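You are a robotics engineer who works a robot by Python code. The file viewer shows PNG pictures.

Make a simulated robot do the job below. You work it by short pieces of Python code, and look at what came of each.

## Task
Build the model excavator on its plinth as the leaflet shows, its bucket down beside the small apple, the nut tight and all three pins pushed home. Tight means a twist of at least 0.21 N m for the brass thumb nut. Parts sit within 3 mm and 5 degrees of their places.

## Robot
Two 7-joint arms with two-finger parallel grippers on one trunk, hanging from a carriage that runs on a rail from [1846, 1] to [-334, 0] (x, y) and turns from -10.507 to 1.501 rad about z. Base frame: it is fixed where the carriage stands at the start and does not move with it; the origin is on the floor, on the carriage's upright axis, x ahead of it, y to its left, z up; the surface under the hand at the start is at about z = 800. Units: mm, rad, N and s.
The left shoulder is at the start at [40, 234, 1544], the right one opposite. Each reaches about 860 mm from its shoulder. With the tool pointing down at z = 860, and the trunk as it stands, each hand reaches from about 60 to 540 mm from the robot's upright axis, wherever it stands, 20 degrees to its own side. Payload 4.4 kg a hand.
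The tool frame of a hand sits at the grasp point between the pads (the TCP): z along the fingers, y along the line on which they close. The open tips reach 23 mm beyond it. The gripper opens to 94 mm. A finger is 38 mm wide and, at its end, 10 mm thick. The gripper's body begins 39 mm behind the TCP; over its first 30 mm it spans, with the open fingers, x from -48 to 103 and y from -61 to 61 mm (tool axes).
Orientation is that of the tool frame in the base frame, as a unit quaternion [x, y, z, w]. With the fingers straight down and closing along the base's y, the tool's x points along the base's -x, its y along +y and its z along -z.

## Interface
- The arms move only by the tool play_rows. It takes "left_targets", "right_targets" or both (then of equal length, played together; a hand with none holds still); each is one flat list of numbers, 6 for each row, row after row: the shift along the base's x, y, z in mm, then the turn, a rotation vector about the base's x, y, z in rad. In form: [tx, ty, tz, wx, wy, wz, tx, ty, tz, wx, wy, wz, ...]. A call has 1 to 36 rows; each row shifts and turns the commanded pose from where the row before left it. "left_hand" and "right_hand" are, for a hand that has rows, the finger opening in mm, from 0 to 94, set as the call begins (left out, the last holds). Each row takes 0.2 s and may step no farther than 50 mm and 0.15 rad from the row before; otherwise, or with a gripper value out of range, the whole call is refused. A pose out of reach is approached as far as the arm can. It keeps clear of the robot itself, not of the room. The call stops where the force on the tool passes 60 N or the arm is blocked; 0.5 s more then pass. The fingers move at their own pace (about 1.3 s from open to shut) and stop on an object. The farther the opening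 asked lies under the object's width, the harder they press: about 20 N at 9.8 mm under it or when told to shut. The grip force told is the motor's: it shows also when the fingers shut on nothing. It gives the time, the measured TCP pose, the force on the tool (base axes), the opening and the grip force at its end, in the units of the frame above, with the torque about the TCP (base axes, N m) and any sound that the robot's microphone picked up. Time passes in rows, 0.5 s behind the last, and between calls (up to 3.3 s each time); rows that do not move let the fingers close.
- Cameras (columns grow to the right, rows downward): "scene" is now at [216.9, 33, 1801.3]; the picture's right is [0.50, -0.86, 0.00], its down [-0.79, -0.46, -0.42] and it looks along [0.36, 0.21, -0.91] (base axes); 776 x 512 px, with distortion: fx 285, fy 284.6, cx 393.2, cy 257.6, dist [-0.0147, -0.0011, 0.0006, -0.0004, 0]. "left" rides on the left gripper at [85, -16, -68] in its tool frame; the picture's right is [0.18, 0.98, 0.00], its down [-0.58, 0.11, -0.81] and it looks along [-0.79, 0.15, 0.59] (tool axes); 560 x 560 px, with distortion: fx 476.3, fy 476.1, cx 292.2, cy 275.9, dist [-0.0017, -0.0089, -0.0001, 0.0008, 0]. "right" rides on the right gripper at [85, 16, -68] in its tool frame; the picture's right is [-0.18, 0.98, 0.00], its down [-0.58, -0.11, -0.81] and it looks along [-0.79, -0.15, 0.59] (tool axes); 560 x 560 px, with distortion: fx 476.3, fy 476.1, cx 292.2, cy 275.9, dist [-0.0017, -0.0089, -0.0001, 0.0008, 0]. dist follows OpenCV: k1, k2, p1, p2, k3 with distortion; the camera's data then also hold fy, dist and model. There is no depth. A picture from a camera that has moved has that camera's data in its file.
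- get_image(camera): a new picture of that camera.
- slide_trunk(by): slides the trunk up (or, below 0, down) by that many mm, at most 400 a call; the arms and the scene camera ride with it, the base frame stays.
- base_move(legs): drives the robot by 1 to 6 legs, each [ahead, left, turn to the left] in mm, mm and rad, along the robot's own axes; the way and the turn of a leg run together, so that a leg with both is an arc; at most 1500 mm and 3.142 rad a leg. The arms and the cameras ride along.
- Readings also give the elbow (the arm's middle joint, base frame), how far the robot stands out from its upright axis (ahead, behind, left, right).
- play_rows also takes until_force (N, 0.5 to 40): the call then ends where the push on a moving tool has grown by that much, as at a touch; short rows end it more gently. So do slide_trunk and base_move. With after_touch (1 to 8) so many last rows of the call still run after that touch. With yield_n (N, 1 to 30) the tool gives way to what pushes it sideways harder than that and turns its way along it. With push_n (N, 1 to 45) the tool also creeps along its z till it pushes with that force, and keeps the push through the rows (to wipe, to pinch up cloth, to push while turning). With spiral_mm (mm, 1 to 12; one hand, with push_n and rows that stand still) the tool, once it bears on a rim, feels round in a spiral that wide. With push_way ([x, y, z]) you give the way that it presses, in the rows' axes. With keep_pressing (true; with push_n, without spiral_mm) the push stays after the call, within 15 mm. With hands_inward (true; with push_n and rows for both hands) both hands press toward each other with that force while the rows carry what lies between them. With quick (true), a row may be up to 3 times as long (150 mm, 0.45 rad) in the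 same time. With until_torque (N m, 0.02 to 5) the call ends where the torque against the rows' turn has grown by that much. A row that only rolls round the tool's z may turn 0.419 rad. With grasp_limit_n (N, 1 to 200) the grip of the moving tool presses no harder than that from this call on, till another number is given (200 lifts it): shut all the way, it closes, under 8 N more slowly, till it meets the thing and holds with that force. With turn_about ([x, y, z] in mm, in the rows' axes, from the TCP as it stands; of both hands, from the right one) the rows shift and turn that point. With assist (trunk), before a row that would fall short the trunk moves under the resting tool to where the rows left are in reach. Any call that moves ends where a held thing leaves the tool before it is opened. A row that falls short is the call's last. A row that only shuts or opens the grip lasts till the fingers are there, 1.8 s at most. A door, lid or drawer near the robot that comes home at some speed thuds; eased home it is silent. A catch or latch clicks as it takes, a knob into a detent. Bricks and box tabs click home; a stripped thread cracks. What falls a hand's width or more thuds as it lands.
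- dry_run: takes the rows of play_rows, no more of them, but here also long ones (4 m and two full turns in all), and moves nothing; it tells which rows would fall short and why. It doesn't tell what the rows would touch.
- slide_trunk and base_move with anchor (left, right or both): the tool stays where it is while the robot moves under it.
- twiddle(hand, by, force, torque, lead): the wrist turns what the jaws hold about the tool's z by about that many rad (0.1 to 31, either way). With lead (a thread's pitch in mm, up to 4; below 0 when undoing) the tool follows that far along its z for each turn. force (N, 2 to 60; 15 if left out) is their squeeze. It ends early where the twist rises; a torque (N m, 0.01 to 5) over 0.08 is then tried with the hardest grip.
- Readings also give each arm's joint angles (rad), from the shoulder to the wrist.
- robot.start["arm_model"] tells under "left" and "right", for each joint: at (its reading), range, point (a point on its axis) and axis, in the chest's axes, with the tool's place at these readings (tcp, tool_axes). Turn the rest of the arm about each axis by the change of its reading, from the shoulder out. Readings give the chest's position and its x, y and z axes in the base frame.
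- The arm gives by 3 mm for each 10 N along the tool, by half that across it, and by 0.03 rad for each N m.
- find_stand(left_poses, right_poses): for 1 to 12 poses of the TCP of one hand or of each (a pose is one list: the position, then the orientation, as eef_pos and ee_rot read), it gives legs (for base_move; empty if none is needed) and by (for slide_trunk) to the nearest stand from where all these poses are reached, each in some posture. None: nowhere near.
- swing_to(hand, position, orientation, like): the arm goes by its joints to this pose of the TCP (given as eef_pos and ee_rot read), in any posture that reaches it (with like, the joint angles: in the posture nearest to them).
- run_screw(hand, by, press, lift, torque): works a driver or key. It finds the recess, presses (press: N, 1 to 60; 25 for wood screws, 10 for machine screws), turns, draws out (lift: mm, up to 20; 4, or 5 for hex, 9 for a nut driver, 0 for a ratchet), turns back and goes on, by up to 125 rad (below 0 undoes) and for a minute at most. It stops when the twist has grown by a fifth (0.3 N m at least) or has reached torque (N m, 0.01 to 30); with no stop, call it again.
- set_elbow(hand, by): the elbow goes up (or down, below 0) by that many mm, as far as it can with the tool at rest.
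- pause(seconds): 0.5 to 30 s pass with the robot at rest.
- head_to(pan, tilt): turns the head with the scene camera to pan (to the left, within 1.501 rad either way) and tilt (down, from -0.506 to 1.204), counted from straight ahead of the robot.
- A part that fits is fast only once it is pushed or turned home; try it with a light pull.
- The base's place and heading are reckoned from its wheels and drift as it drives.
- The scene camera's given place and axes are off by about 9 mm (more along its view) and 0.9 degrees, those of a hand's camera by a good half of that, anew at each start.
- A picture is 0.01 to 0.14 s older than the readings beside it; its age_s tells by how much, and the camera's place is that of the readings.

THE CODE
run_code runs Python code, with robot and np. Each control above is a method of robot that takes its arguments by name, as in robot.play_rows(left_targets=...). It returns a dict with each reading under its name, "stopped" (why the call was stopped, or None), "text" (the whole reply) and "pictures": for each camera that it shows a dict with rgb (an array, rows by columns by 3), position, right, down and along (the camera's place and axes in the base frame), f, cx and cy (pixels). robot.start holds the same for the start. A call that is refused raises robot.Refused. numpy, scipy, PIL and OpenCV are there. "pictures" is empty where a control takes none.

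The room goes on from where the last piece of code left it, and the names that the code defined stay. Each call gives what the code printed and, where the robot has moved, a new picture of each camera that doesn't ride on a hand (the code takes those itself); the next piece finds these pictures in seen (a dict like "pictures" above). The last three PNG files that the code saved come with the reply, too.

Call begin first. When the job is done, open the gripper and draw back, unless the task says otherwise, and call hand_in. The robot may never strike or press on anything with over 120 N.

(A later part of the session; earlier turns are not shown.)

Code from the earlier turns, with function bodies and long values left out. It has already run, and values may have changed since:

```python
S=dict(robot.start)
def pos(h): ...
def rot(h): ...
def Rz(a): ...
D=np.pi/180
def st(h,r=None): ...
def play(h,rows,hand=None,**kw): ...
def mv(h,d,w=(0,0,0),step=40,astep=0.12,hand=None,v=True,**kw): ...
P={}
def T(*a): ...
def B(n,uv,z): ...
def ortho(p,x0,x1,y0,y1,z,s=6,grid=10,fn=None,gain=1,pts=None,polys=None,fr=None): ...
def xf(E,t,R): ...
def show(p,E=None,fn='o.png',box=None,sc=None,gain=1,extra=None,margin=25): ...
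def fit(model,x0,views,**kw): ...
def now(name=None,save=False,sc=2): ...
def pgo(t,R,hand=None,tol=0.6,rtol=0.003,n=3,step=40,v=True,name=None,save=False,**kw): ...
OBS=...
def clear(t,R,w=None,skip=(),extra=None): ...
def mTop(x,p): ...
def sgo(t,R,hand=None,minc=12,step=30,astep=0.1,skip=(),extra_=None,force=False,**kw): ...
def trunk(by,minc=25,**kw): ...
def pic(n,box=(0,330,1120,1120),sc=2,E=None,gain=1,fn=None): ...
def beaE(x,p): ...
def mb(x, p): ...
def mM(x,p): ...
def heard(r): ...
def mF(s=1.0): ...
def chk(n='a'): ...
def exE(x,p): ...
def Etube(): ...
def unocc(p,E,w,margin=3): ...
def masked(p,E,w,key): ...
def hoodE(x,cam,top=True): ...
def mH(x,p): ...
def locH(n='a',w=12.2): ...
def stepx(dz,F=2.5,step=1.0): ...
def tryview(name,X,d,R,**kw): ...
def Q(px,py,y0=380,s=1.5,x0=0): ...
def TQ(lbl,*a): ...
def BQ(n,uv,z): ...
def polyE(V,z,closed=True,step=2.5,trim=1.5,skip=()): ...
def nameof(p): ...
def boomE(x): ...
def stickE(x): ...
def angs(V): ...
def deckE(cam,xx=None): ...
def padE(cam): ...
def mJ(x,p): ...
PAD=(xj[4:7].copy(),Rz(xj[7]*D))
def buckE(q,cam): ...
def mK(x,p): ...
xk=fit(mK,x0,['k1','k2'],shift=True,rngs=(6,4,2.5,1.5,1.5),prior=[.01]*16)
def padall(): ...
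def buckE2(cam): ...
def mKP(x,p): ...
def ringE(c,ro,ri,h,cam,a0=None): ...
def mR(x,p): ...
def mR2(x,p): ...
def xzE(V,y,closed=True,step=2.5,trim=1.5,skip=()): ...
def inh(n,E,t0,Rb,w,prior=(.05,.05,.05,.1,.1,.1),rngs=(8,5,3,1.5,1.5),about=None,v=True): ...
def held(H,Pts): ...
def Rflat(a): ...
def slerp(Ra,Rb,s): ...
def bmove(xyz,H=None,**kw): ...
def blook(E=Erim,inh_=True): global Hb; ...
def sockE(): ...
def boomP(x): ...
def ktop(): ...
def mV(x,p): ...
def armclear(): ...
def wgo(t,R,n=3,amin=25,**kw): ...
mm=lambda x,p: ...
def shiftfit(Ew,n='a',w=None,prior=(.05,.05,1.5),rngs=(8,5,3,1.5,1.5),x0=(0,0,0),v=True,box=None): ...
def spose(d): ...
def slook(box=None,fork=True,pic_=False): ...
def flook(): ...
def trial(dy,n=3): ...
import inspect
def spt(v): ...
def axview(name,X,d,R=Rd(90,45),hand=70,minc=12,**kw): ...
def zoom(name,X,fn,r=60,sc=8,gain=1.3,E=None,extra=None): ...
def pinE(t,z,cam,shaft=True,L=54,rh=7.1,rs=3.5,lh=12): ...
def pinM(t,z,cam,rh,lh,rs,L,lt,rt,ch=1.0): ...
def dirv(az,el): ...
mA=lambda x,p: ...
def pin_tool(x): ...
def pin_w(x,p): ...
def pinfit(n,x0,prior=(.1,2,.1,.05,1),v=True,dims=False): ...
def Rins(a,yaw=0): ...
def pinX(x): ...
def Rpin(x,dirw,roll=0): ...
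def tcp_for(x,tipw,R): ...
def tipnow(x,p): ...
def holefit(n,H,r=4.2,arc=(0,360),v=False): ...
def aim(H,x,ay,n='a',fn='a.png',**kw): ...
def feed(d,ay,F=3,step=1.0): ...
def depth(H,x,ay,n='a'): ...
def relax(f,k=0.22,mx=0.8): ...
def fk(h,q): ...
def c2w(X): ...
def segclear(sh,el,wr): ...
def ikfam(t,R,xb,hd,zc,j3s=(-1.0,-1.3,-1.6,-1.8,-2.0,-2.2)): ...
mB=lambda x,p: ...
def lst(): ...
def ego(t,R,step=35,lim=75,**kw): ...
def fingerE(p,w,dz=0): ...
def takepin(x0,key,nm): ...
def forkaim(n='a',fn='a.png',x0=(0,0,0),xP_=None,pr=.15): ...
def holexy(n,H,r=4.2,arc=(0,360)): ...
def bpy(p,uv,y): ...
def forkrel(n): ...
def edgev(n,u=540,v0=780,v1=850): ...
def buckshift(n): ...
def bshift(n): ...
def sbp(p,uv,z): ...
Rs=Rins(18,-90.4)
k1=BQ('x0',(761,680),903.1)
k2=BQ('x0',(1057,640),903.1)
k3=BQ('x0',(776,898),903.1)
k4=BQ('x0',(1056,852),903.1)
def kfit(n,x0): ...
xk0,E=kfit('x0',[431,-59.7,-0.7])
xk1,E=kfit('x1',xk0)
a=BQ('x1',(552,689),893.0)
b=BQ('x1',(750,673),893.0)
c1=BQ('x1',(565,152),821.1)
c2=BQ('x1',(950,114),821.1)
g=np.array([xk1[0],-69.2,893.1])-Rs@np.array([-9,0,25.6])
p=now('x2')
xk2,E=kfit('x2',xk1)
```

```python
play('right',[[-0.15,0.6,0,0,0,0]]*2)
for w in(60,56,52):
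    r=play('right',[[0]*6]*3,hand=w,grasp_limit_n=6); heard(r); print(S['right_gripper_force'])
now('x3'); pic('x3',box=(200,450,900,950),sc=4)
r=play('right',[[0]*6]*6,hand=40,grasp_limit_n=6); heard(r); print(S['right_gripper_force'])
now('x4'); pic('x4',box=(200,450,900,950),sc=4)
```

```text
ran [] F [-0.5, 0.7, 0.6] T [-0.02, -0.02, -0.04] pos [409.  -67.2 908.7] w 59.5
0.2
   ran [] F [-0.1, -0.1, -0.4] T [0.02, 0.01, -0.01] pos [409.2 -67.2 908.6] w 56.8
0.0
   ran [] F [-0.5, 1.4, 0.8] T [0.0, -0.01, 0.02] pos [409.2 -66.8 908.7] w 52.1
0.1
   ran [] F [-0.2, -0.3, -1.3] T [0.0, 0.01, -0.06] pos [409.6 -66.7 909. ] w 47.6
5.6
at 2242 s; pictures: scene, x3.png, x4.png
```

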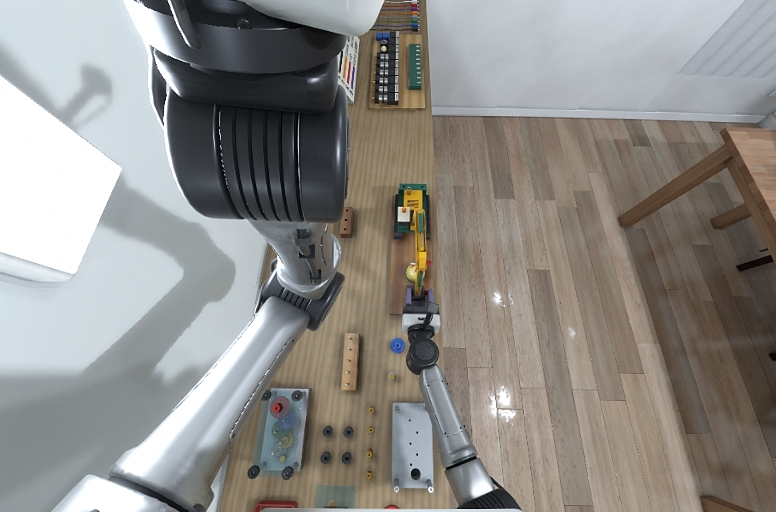

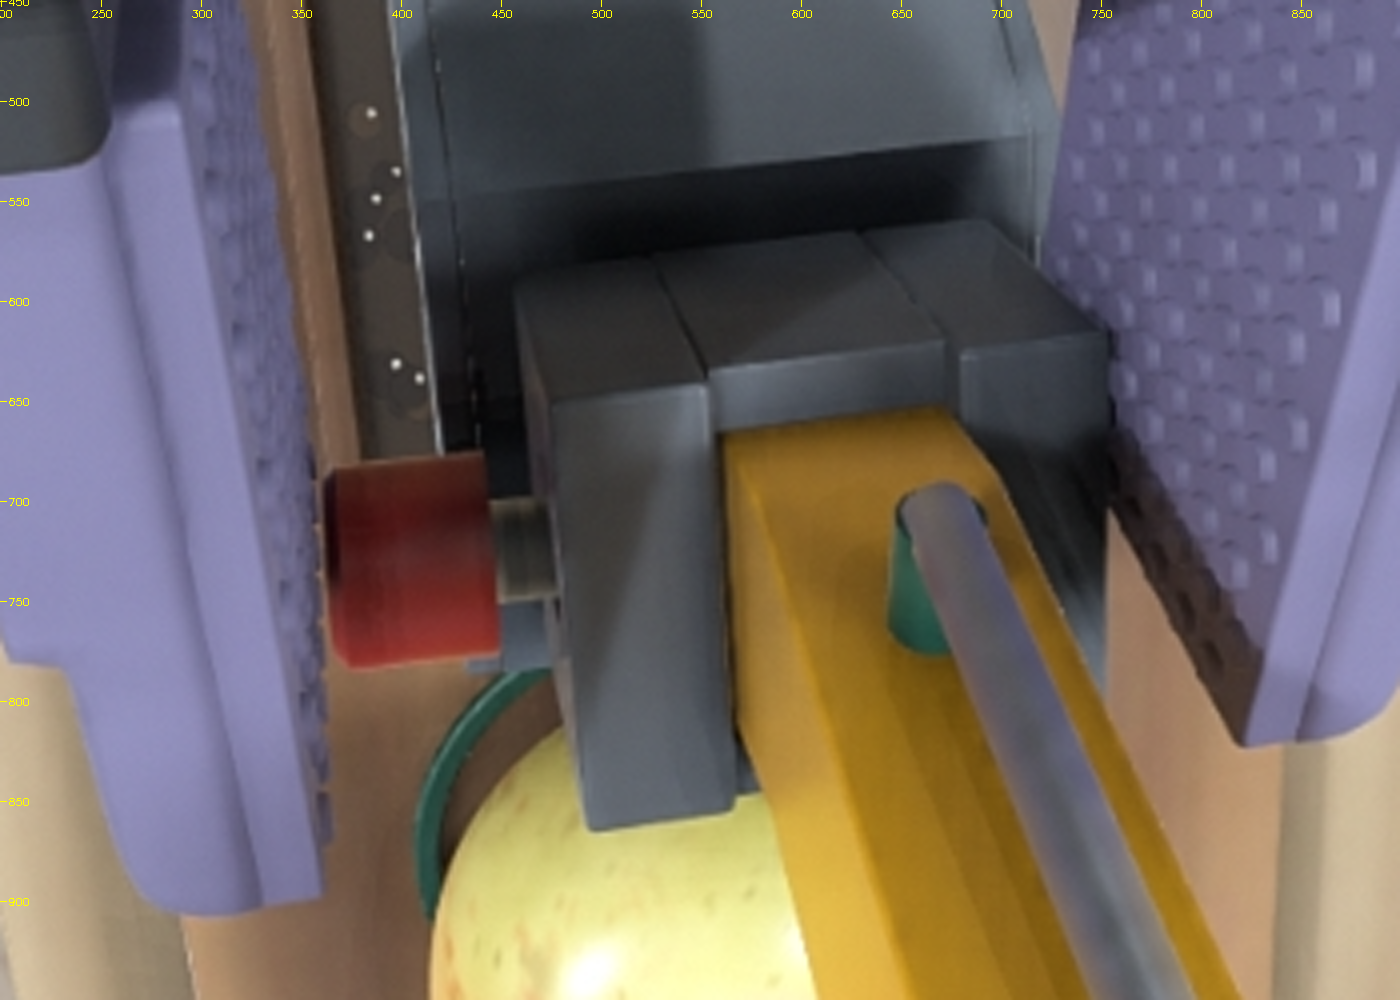

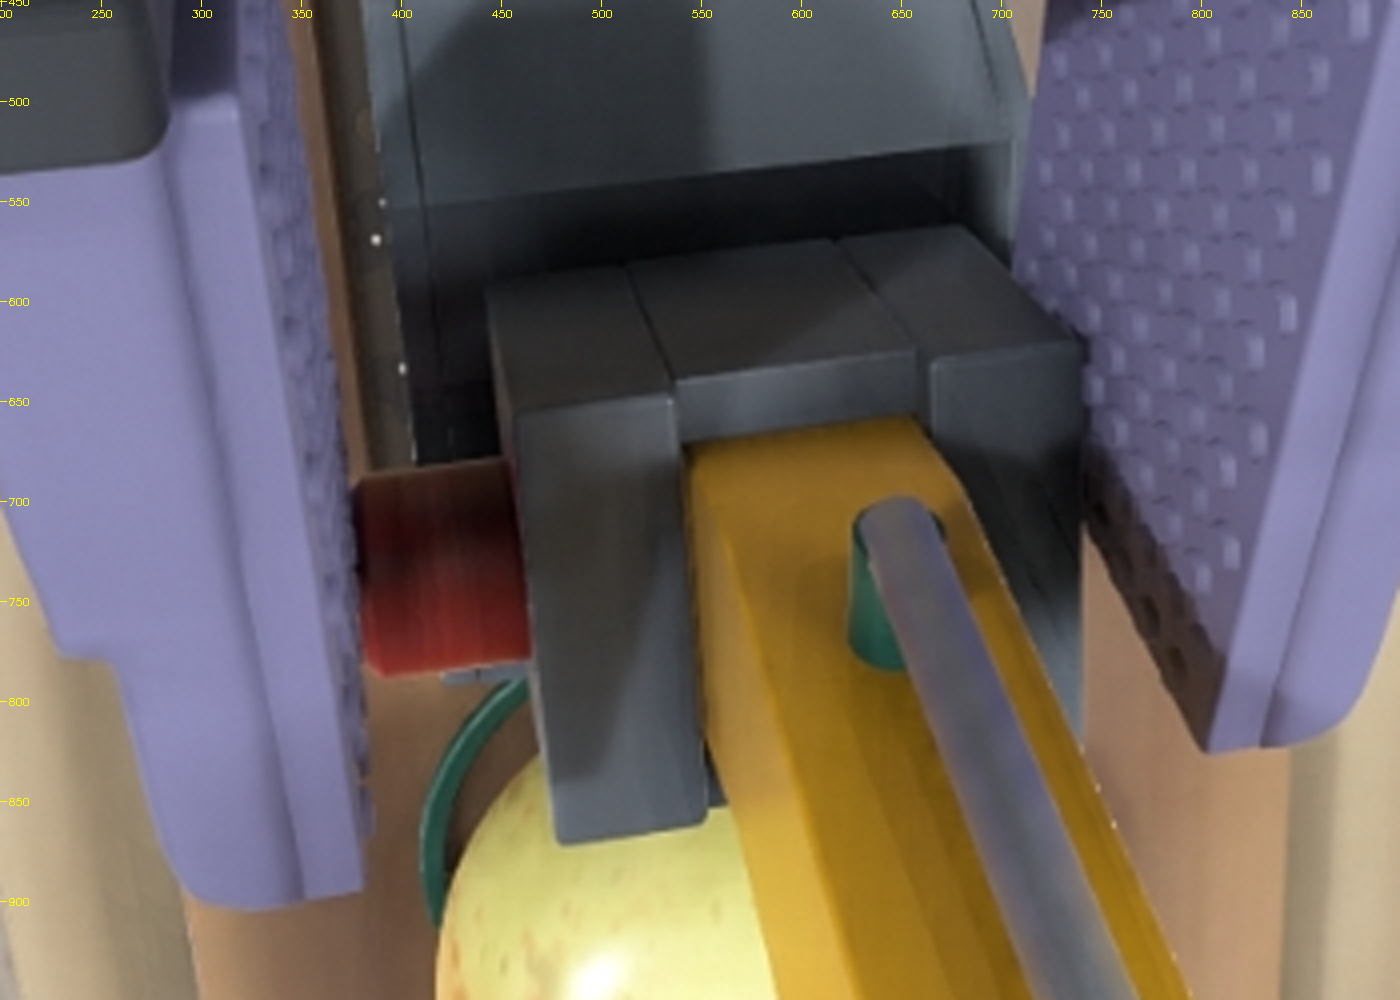

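```python
now('y0')
print(st() if callable(st) else st)
import inspect
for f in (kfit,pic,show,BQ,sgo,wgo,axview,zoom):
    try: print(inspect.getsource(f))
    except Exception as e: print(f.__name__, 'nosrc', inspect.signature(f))
pic('y0')
```

```text
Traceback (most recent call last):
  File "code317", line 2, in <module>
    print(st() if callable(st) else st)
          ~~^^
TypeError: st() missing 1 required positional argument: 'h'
at 2245 s; pictures: scene
```

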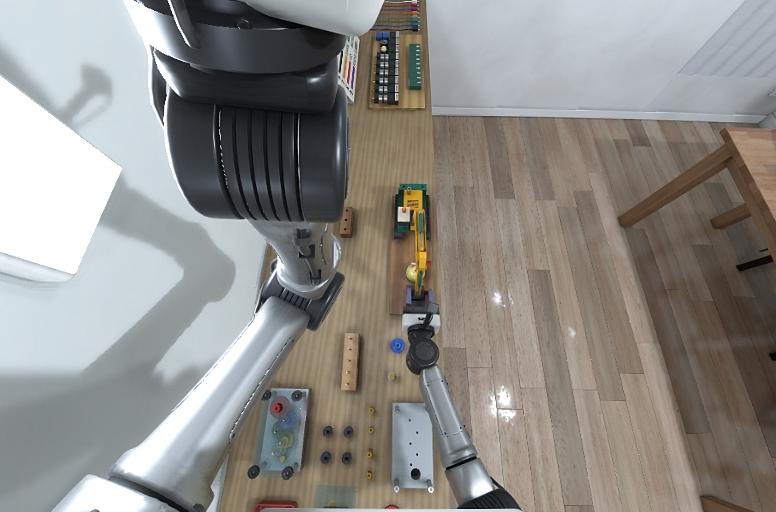

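```python
import inspect
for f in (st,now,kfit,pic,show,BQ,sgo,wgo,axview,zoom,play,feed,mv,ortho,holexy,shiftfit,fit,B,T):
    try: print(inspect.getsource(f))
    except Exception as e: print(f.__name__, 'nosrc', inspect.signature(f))
print(st('right'))
pic('y0')
```

```text
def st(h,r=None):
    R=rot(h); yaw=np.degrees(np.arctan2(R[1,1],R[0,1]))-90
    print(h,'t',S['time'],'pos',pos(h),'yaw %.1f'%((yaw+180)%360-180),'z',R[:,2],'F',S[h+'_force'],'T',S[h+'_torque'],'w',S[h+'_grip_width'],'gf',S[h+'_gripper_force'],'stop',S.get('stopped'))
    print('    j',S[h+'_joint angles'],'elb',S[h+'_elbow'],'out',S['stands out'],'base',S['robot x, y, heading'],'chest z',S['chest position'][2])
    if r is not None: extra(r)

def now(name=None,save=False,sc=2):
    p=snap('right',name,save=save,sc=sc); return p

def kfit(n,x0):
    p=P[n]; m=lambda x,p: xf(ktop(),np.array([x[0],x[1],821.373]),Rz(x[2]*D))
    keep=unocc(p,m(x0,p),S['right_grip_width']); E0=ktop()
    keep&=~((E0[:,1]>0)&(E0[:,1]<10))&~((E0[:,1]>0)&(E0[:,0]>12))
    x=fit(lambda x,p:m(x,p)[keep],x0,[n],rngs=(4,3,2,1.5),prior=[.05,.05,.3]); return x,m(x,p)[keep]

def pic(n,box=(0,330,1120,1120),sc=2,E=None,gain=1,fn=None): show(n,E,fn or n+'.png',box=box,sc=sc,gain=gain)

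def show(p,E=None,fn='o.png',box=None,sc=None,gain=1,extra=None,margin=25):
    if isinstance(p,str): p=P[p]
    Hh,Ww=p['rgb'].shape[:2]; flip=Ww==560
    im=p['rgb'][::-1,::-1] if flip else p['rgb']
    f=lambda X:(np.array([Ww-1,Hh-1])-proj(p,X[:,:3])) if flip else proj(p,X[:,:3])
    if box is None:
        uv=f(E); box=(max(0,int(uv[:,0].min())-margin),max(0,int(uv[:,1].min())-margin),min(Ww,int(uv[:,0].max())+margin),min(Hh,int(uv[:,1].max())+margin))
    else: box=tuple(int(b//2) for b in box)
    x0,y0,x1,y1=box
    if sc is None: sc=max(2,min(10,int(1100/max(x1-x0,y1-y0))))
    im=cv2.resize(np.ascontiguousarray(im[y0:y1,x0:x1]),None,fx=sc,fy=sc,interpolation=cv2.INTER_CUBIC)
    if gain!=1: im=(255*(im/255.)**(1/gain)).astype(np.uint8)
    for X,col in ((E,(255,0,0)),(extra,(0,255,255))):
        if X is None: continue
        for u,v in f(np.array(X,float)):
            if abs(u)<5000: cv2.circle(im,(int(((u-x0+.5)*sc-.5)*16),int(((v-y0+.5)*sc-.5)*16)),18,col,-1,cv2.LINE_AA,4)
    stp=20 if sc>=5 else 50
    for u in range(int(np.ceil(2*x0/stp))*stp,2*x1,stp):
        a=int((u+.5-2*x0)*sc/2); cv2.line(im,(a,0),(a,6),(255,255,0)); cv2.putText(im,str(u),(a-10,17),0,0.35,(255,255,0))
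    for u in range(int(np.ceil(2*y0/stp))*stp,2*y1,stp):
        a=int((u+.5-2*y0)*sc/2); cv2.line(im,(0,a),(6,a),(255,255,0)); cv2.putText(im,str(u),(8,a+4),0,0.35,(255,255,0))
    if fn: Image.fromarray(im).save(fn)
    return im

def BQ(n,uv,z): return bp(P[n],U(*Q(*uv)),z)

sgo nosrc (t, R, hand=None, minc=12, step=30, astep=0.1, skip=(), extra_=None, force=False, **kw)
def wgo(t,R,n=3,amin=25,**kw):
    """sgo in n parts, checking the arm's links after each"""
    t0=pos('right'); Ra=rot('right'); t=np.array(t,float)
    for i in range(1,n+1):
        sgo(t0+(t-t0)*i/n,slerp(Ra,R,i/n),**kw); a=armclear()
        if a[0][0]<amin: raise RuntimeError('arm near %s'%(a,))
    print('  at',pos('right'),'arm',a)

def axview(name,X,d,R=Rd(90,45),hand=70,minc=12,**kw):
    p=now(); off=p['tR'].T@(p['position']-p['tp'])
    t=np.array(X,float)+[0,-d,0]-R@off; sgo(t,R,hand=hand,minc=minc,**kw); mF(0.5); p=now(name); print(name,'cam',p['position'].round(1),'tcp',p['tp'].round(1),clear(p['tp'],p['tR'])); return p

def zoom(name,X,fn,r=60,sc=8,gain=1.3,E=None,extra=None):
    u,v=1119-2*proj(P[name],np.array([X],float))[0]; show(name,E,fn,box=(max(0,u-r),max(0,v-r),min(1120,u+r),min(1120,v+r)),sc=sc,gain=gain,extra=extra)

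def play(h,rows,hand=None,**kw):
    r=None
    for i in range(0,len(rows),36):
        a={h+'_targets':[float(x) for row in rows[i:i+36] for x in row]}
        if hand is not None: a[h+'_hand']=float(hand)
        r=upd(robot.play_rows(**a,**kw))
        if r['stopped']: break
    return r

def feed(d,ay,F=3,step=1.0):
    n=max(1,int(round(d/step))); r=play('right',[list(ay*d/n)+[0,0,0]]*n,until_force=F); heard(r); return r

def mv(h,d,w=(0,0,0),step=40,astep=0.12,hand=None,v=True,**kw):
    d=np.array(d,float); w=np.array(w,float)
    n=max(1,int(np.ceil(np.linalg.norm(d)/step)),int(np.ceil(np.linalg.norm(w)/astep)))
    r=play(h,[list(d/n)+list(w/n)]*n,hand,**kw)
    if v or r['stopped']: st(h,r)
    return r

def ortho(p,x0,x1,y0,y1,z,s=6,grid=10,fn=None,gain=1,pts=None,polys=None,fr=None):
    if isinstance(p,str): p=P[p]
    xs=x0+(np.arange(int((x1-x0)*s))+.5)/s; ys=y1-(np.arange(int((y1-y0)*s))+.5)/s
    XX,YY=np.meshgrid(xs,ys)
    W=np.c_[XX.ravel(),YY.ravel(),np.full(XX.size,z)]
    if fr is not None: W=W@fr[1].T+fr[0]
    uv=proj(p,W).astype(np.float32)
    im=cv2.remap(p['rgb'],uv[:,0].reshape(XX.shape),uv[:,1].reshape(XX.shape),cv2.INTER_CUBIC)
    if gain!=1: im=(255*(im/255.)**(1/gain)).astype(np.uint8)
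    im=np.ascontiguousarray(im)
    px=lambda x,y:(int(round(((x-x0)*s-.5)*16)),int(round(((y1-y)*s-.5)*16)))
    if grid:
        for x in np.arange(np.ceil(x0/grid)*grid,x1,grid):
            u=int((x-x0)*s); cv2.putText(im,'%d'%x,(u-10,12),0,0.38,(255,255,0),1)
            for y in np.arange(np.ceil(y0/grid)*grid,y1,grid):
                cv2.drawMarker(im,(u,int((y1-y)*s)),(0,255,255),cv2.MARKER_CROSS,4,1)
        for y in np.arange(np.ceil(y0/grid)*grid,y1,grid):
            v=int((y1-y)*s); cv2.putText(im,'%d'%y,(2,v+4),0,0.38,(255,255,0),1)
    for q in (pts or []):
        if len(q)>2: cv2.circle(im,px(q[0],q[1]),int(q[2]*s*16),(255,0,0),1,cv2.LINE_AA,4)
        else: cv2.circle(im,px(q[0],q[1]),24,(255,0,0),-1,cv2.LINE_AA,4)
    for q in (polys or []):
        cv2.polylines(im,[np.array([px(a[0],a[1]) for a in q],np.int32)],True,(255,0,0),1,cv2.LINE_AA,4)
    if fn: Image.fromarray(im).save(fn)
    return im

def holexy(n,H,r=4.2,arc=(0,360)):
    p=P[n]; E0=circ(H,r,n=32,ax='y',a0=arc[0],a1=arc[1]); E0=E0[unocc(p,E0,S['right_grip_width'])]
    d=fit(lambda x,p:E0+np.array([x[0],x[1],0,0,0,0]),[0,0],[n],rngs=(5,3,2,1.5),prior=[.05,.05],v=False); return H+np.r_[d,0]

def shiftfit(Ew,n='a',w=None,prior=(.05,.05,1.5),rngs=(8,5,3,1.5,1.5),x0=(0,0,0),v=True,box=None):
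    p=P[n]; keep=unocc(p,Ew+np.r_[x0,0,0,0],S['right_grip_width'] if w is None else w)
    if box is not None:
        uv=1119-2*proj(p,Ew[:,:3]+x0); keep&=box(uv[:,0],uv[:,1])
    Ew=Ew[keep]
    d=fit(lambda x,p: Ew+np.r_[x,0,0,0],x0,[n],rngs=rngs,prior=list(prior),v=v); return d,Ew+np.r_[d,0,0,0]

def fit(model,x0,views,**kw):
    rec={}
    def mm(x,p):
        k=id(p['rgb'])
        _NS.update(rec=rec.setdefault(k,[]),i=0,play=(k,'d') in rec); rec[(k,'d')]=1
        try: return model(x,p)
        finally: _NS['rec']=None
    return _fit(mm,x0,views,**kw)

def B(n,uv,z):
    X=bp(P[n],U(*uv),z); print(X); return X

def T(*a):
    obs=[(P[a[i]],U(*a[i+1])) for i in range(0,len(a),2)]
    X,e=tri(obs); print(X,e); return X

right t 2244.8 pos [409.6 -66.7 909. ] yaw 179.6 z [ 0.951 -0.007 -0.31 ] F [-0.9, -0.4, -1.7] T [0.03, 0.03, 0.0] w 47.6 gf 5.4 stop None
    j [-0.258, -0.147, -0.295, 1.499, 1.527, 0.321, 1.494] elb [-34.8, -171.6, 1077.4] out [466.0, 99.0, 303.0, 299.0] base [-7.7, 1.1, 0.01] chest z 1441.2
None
at 2245 s; pictures: y0.png
```

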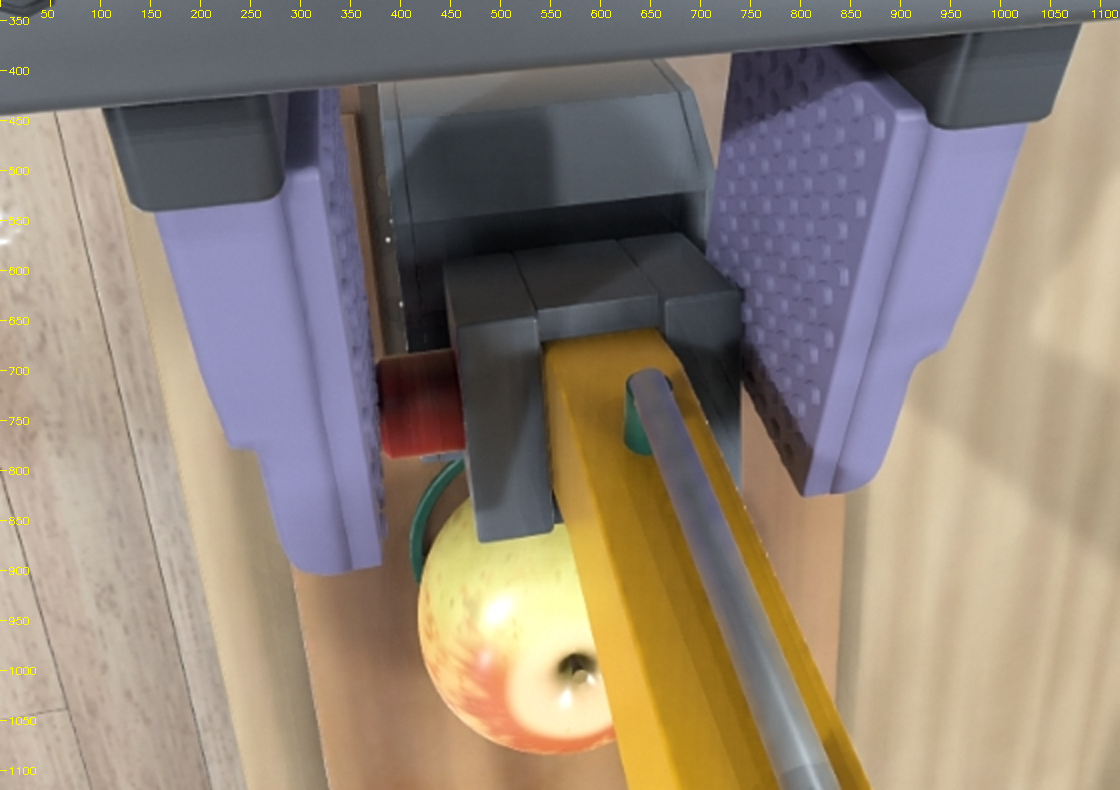

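```python
x,E=kfit('y0',[431.5,-62,-0.6]); print(x)
print(PAD)
show('y0',E,'y0.png',box=(250,380,850,900),sc=4,gain=1.4)
```

```text
fit [430.36  -62.5     0.955] n 49 inl 0.59 med 0.43 
[430.36  -62.5     0.955]
(array([432.457, -62.963, 821.073]), array([[ 1.   ,  0.005,  0.   ],
       [-0.005,  1.   , -0.   ],
       [-0.   ,  0.   ,  1.   ]]))
at 2245 s; pictures: y0.png
```

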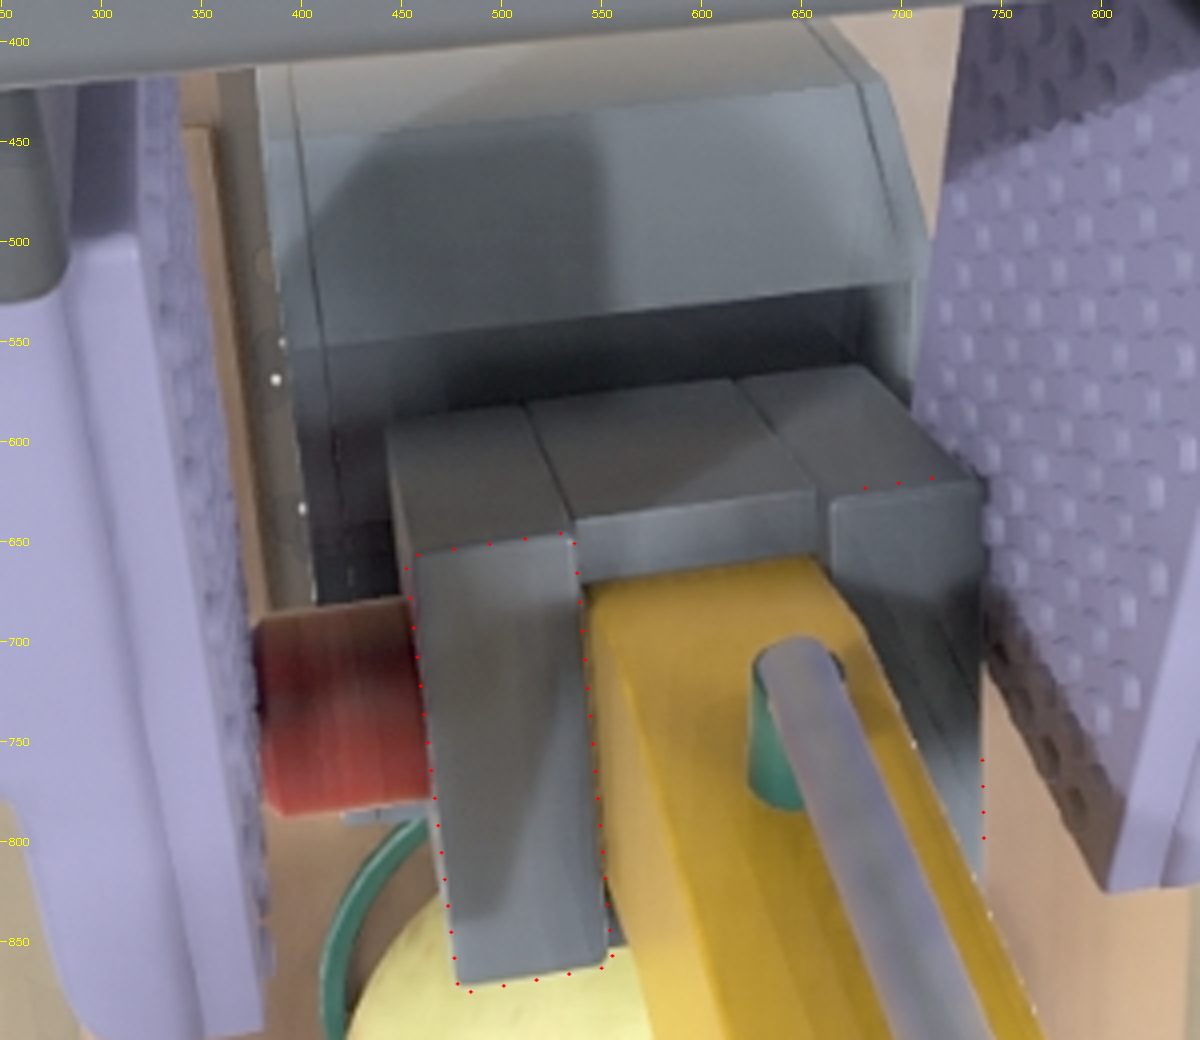

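```python
r=play('right',[[0]*6]*3,hand=80); heard(r); st('right')
now('y1'); x,E=kfit('y1',[431,-62.5,-0.6])
z=rot('right')[:,2]
r=play('right',[list(-z*6)+[0,0,0]]*10,until_force=4); heard(r); st('right')
now('y2'); 
show('y1',E,'y1.png',box=(0,330,1120,1120),sc=2,gain=1.3)
pic('y2',gain=1.3)
```

```text
ran [] F [0.6, -0.5, -0.1] T [-0.03, 0.01, 0.0] pos [409.8 -66.7 909.1] w 80.6
right t 2248.4 pos [409.8 -66.7 909.1] yaw 179.6 z [ 0.951 -0.007 -0.31 ] F [0.6, -0.5, -0.1] T [-0.03, 0.01, 0.0] w 80.6 gf 0.1 stop None
    j [-0.258, -0.148, -0.293, 1.499, 1.529, 0.321, 1.492] elb [-34.8, -171.6, 1077.4] out [466.0, 98.0, 303.0, 299.0] base [-7.7, 1.1, 0.01] chest z 1441.2
fit [431.043 -61.562  -0.099] n 60 inl 0.58 med 0.40 
   ran [] F [-0.4, 0.7, 0.0] T [0.0, -0.01, -0.01] pos [351.9 -69.  927.3] w 80.6
right t 2251.8 pos [351.9 -69.  927.3] yaw 179.5 z [ 0.951 -0.008 -0.31 ] F [-0.4, 0.7, 0.0] T [0.0, -0.01, -0.01] w 80.6 gf 0.1 stop None
    j [-0.421, -0.141, -0.319, 1.667, 1.522, 0.321, 1.454] elb [-89.8, -174.3, 1087.8] out [466.0, 157.0, 303.0, 299.0] base [-7.7, 1.1, 0.01] chest z 1441.2
at 2252 s; pictures: scene, y1.png, y2.png
```

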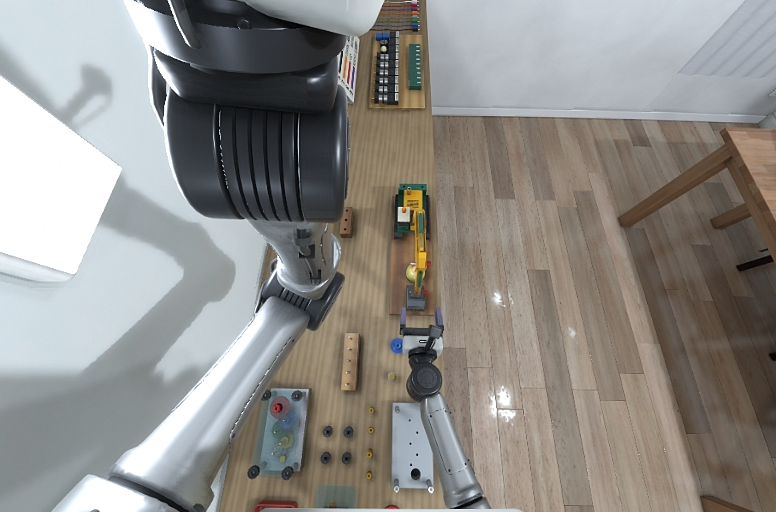

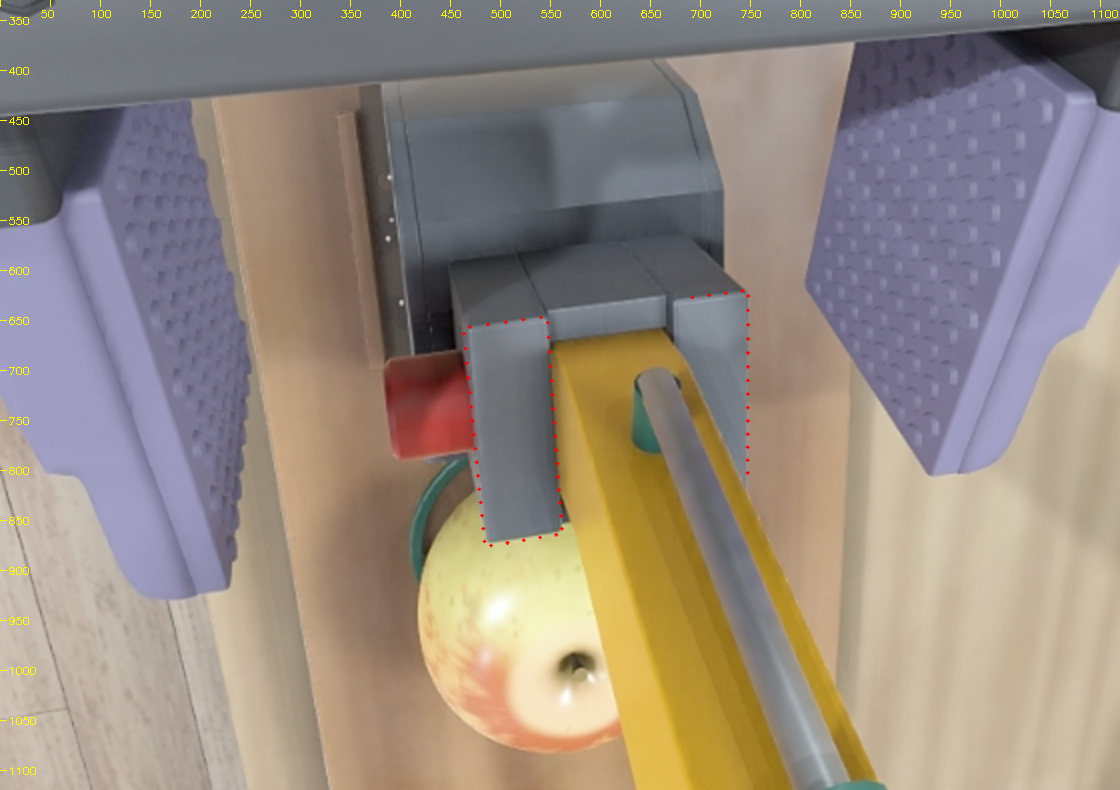

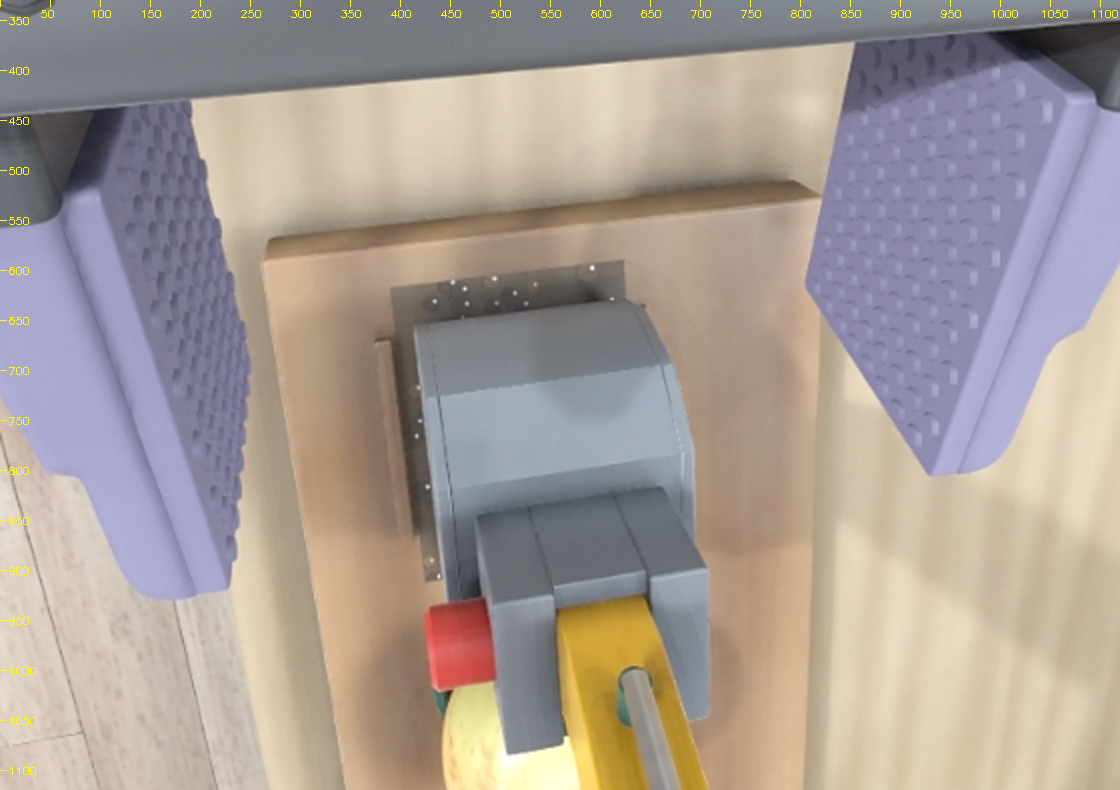

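```python
x,E=kfit('y2',[431,-61.6,-0.3])
a=B('y2',(391,617),821.1); b=B('y2',(624,590),821.1); c=B('y2',(425,912),821.1)
print((a+b)/2, np.linalg.norm(a-b), np.linalg.norm(a-c), (b+c)/2)
show('y2',E,'y2.png',box=(330,560,760,1110),sc=5,gain=1.3)
```

```text
fit [430.86  -61.658  -0.143] n 60 inl 0.75 med 0.42 
[389.896 -89.864 821.1  ]
[390.603 -34.358 821.1  ]
[471.758 -90.637 821.1  ]
[390.249 -62.111 821.1  ] 55.51098800097918 81.86599733807049 [431.18  -62.497 821.1  ]
at 2252 s; pictures: y2.png
```

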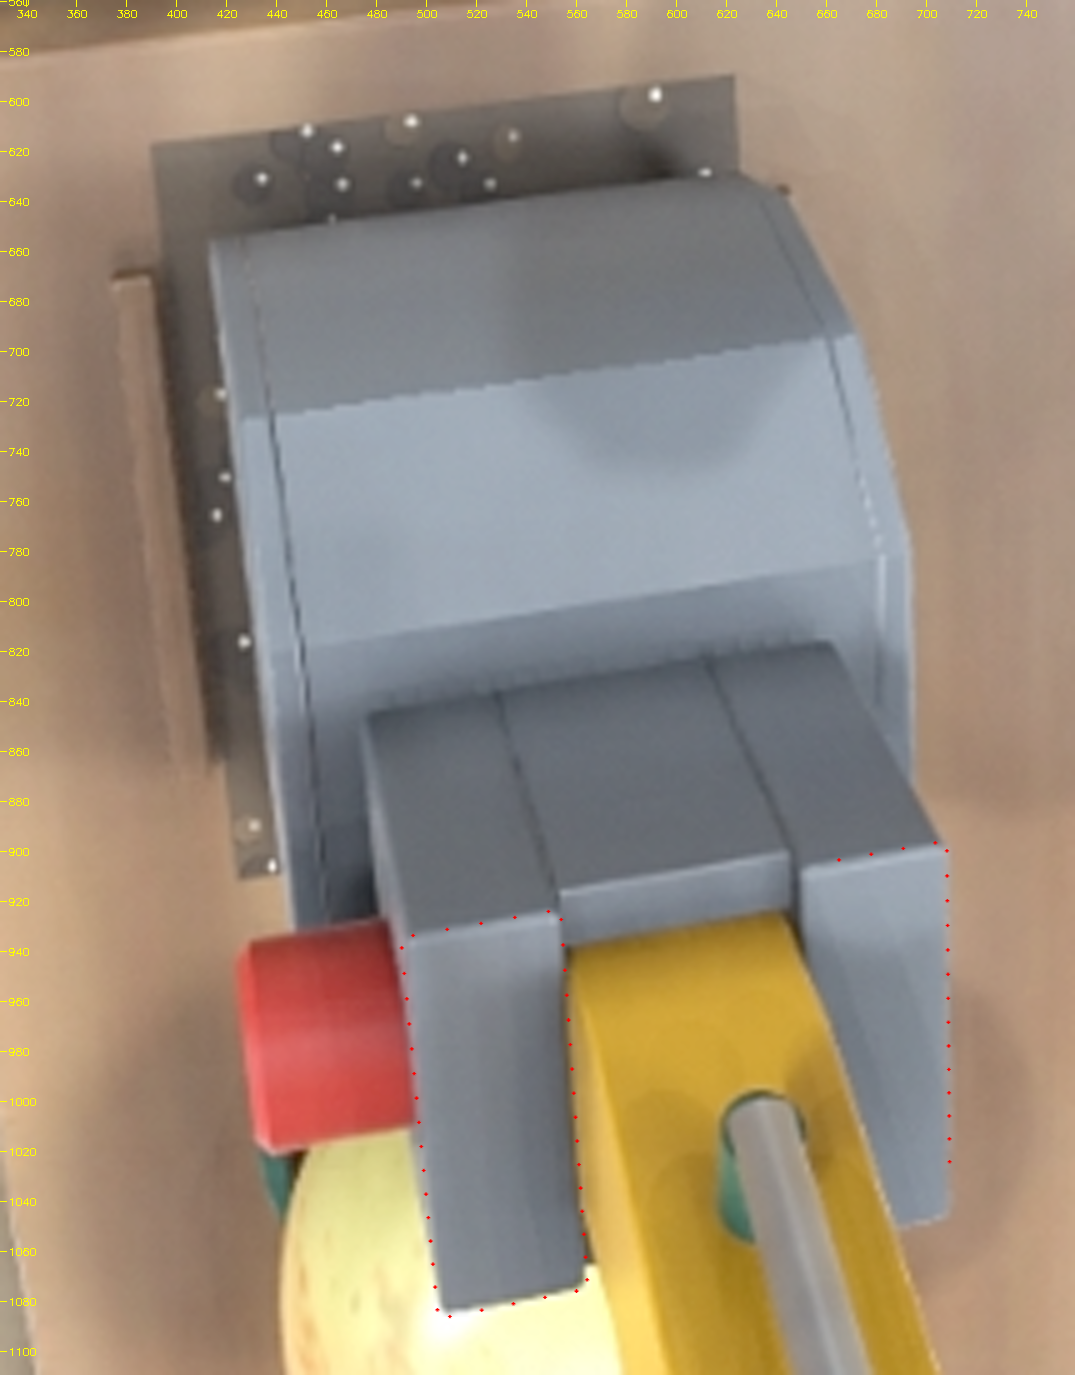

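```python
show('y1',None,'y1.png',box=(320,380,760,720),sc=6,gain=1.3)
print(xk)
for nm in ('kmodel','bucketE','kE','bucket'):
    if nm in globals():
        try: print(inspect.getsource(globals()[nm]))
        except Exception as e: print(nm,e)
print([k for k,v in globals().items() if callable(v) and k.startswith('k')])
```

```text
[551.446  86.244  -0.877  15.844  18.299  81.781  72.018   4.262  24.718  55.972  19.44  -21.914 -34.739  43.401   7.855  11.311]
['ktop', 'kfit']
at 2252 s; pictures: y1.png
```

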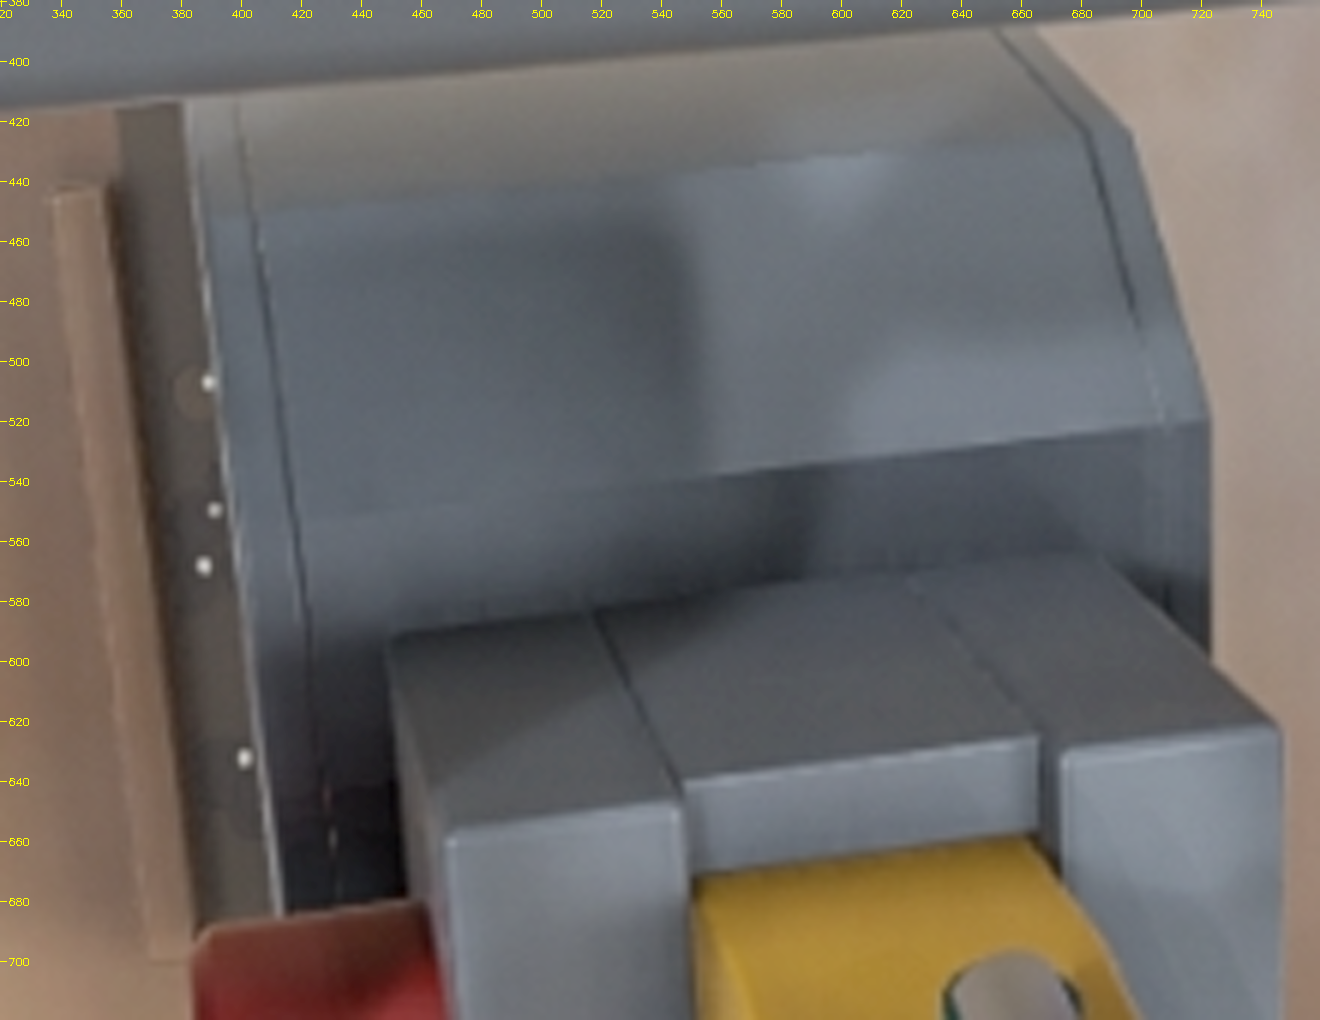

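```python
a=T('y1',(388,452),'y2',(424,727)); b=T('y1',(697,424),'y2',(671,693))
c=T('y1',(399,555),'y2',(437,823)); d=T('y1',(723,519),'y2',(693,778))
print((a+b)/2,(c+d)/2)
e=T('y1',(467,657),'y2',(492,936)); f=T('y1',(746,620),'y2',(707,897)); print((e+f)/2)
g=T('y1',(337,444),'y2',(374,671))
```

```text
[396.363 -85.805 865.057] [0.3, 0.3]
[396.831 -36.779 865.092] [0.7, 0.6]
[408.59  -85.879 879.109] [0.3, 0.2]
[409.849 -36.365 875.876] [0.2, 0.1]
[396.597 -61.292 865.075] [409.219 -61.122 877.492]
[415.078 -79.488 903.459] [0.5, 0.4]
[415.195 -43.545 903.237] [0.1, 0.1]
[415.137 -61.517 903.348]
[401.773 -95.137 823.334] [0.3, 0.2]
at 2252 s; pictures: none, as the robot has not moved
```

```python
for k,v in (OBS.items() if isinstance(OBS,dict) else enumerate(OBS)): print(k,v)
print(clear(pos('right'),rot('right')), armclear())
```

```text
table (-300, 2100, -144, 440, 801)
plinth (381, 806, -120, 17, 826)
tracks (622, 796, -112, 8, 856)
deck (632, 795, -99, -4, 884)
socket (633, 676, -84, -44, 912)
pinblock (643, 750, 151, 189, 835)
bucket (415.5, 448.5, -81, -43, 904)
recv (1249, 1800, -130, 120, 817)
gear [-100, 140, -130, 380, 885]
motors (1265, 1800, -130, 100, 852)
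cabm (634, 688, -42, -4, 947)
hoodm (688, 768, -83, -22, 914)
hpeg (745, 754, -44, -35, 930)
beam (662, 680, -31, -15, 957)
exm (742, 758, -47, -31, 943)
buckb (396, 459, -87, -36, 878)
teeth (450, 468, -87, -36, 826)
apple (478, 538, -93, -33, 872)
boomL (605, 670, -79, -50, 1000, 895)
boomU [452, 605, -79, -48, 1066, 990]
boomM [585, 640, -79, -50, 1050, 950]
cw (765, 794, -98, -7, 913)
stickL [405, 462, -72, -53, 975]
stickU [425, 490, -72, -53, 1072, 960]
pin2 [461, 477, -88, -36, 1036, 1020]
pin1 [645, 662, -95, -80, 905]
pin3 [425, 441, -106, -80, 901, 885]
gear2 [140, 305, -115, 30, 838]
rack [140, 320, 100, 380, 885]
(34.7, 'stickL') ((52.5, 'gear'), [-90.0, -174.0, 1088.0])
at 2252 s; pictures: none, as the robot has not moved
```

```python
OBS['pin3']=[424,441,-92,-78,901,885]
wgo([330,-75,1000],Rins(15,-90.4),n=2,until_force=6)
wgo([380,-75,1130],Rins(12,-90.4),n=3,until_force=6)
mF(0.5); now('z1'); pic('z1',box=(0,300,1120,1120),gain=1.1); st('right')
```

```text
at [ 329.3  -75.2 1001.8] arm ((107.7, 'gear'), [-131.0, -172.0, 1110.0])
  at [ 384.2  -77.  1130. ] arm ((140.5, 'gear'), [-60.0, -211.0, 1077.0])
mean F [0.4, 0.1, -0.8] [0.0, 0.01, 0.03]
right t 2264.2 pos [ 384.1  -77.  1129.7] yaw 179.7 z [ 0.977 -0.004 -0.211] F [-0.1, -0.3, 0.1] T [0.02, -0.03, 0.02] w 80.6 gf 0.0 stop None
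    j [-0.326, -0.024, -0.51, 2.217, 2.279, 0.716, 0.637] elb [-60.3, -210.7, 1077.2] out [466.0, 130.0, 303.0, 299.0] base [-7.7, 1.1, 0.01] chest z 1440.6
at 2264 s; pictures: scene, z1.png
```

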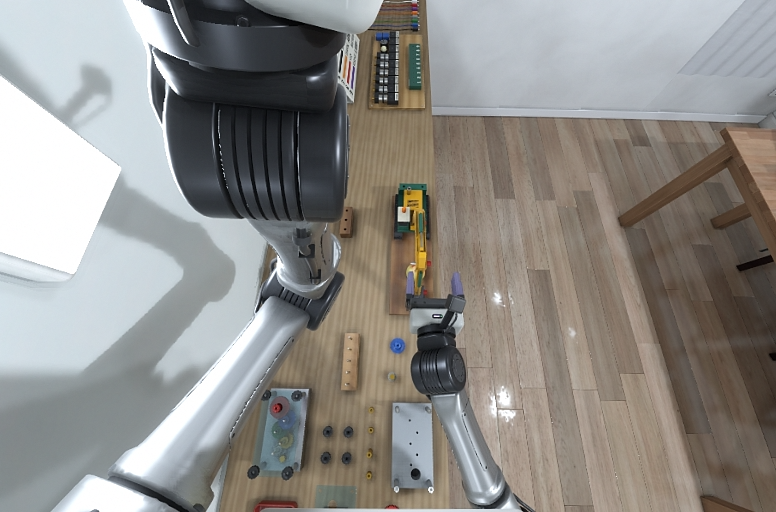

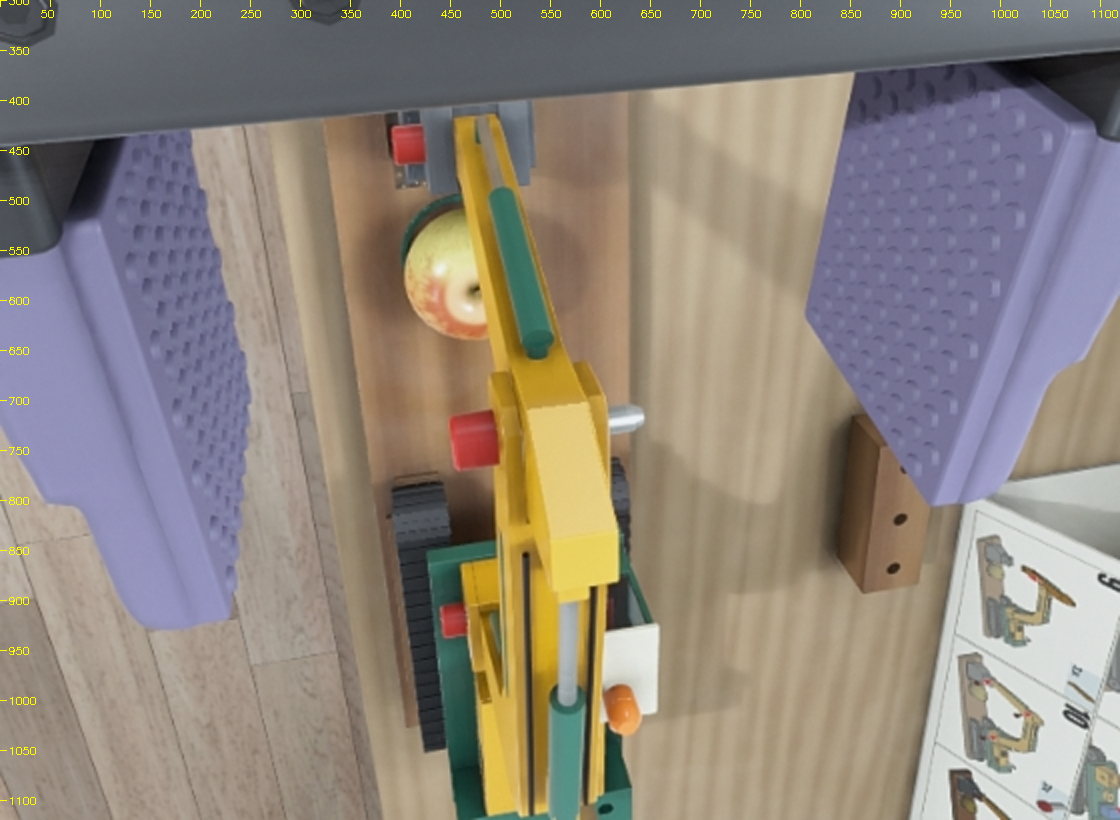

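```python
show('z1',None,'a.png',box=(420,640,680,820),sc=10,gain=1.1)
show('z1',None,'b.png',box=(400,840,560,1000),sc=12,gain=1.1)
show('z1',None,'c.png',box=(360,400,620,660),sc=8,gain=1.1)
```

```text
at 2264 s; pictures: a.png, b.png, c.png
```

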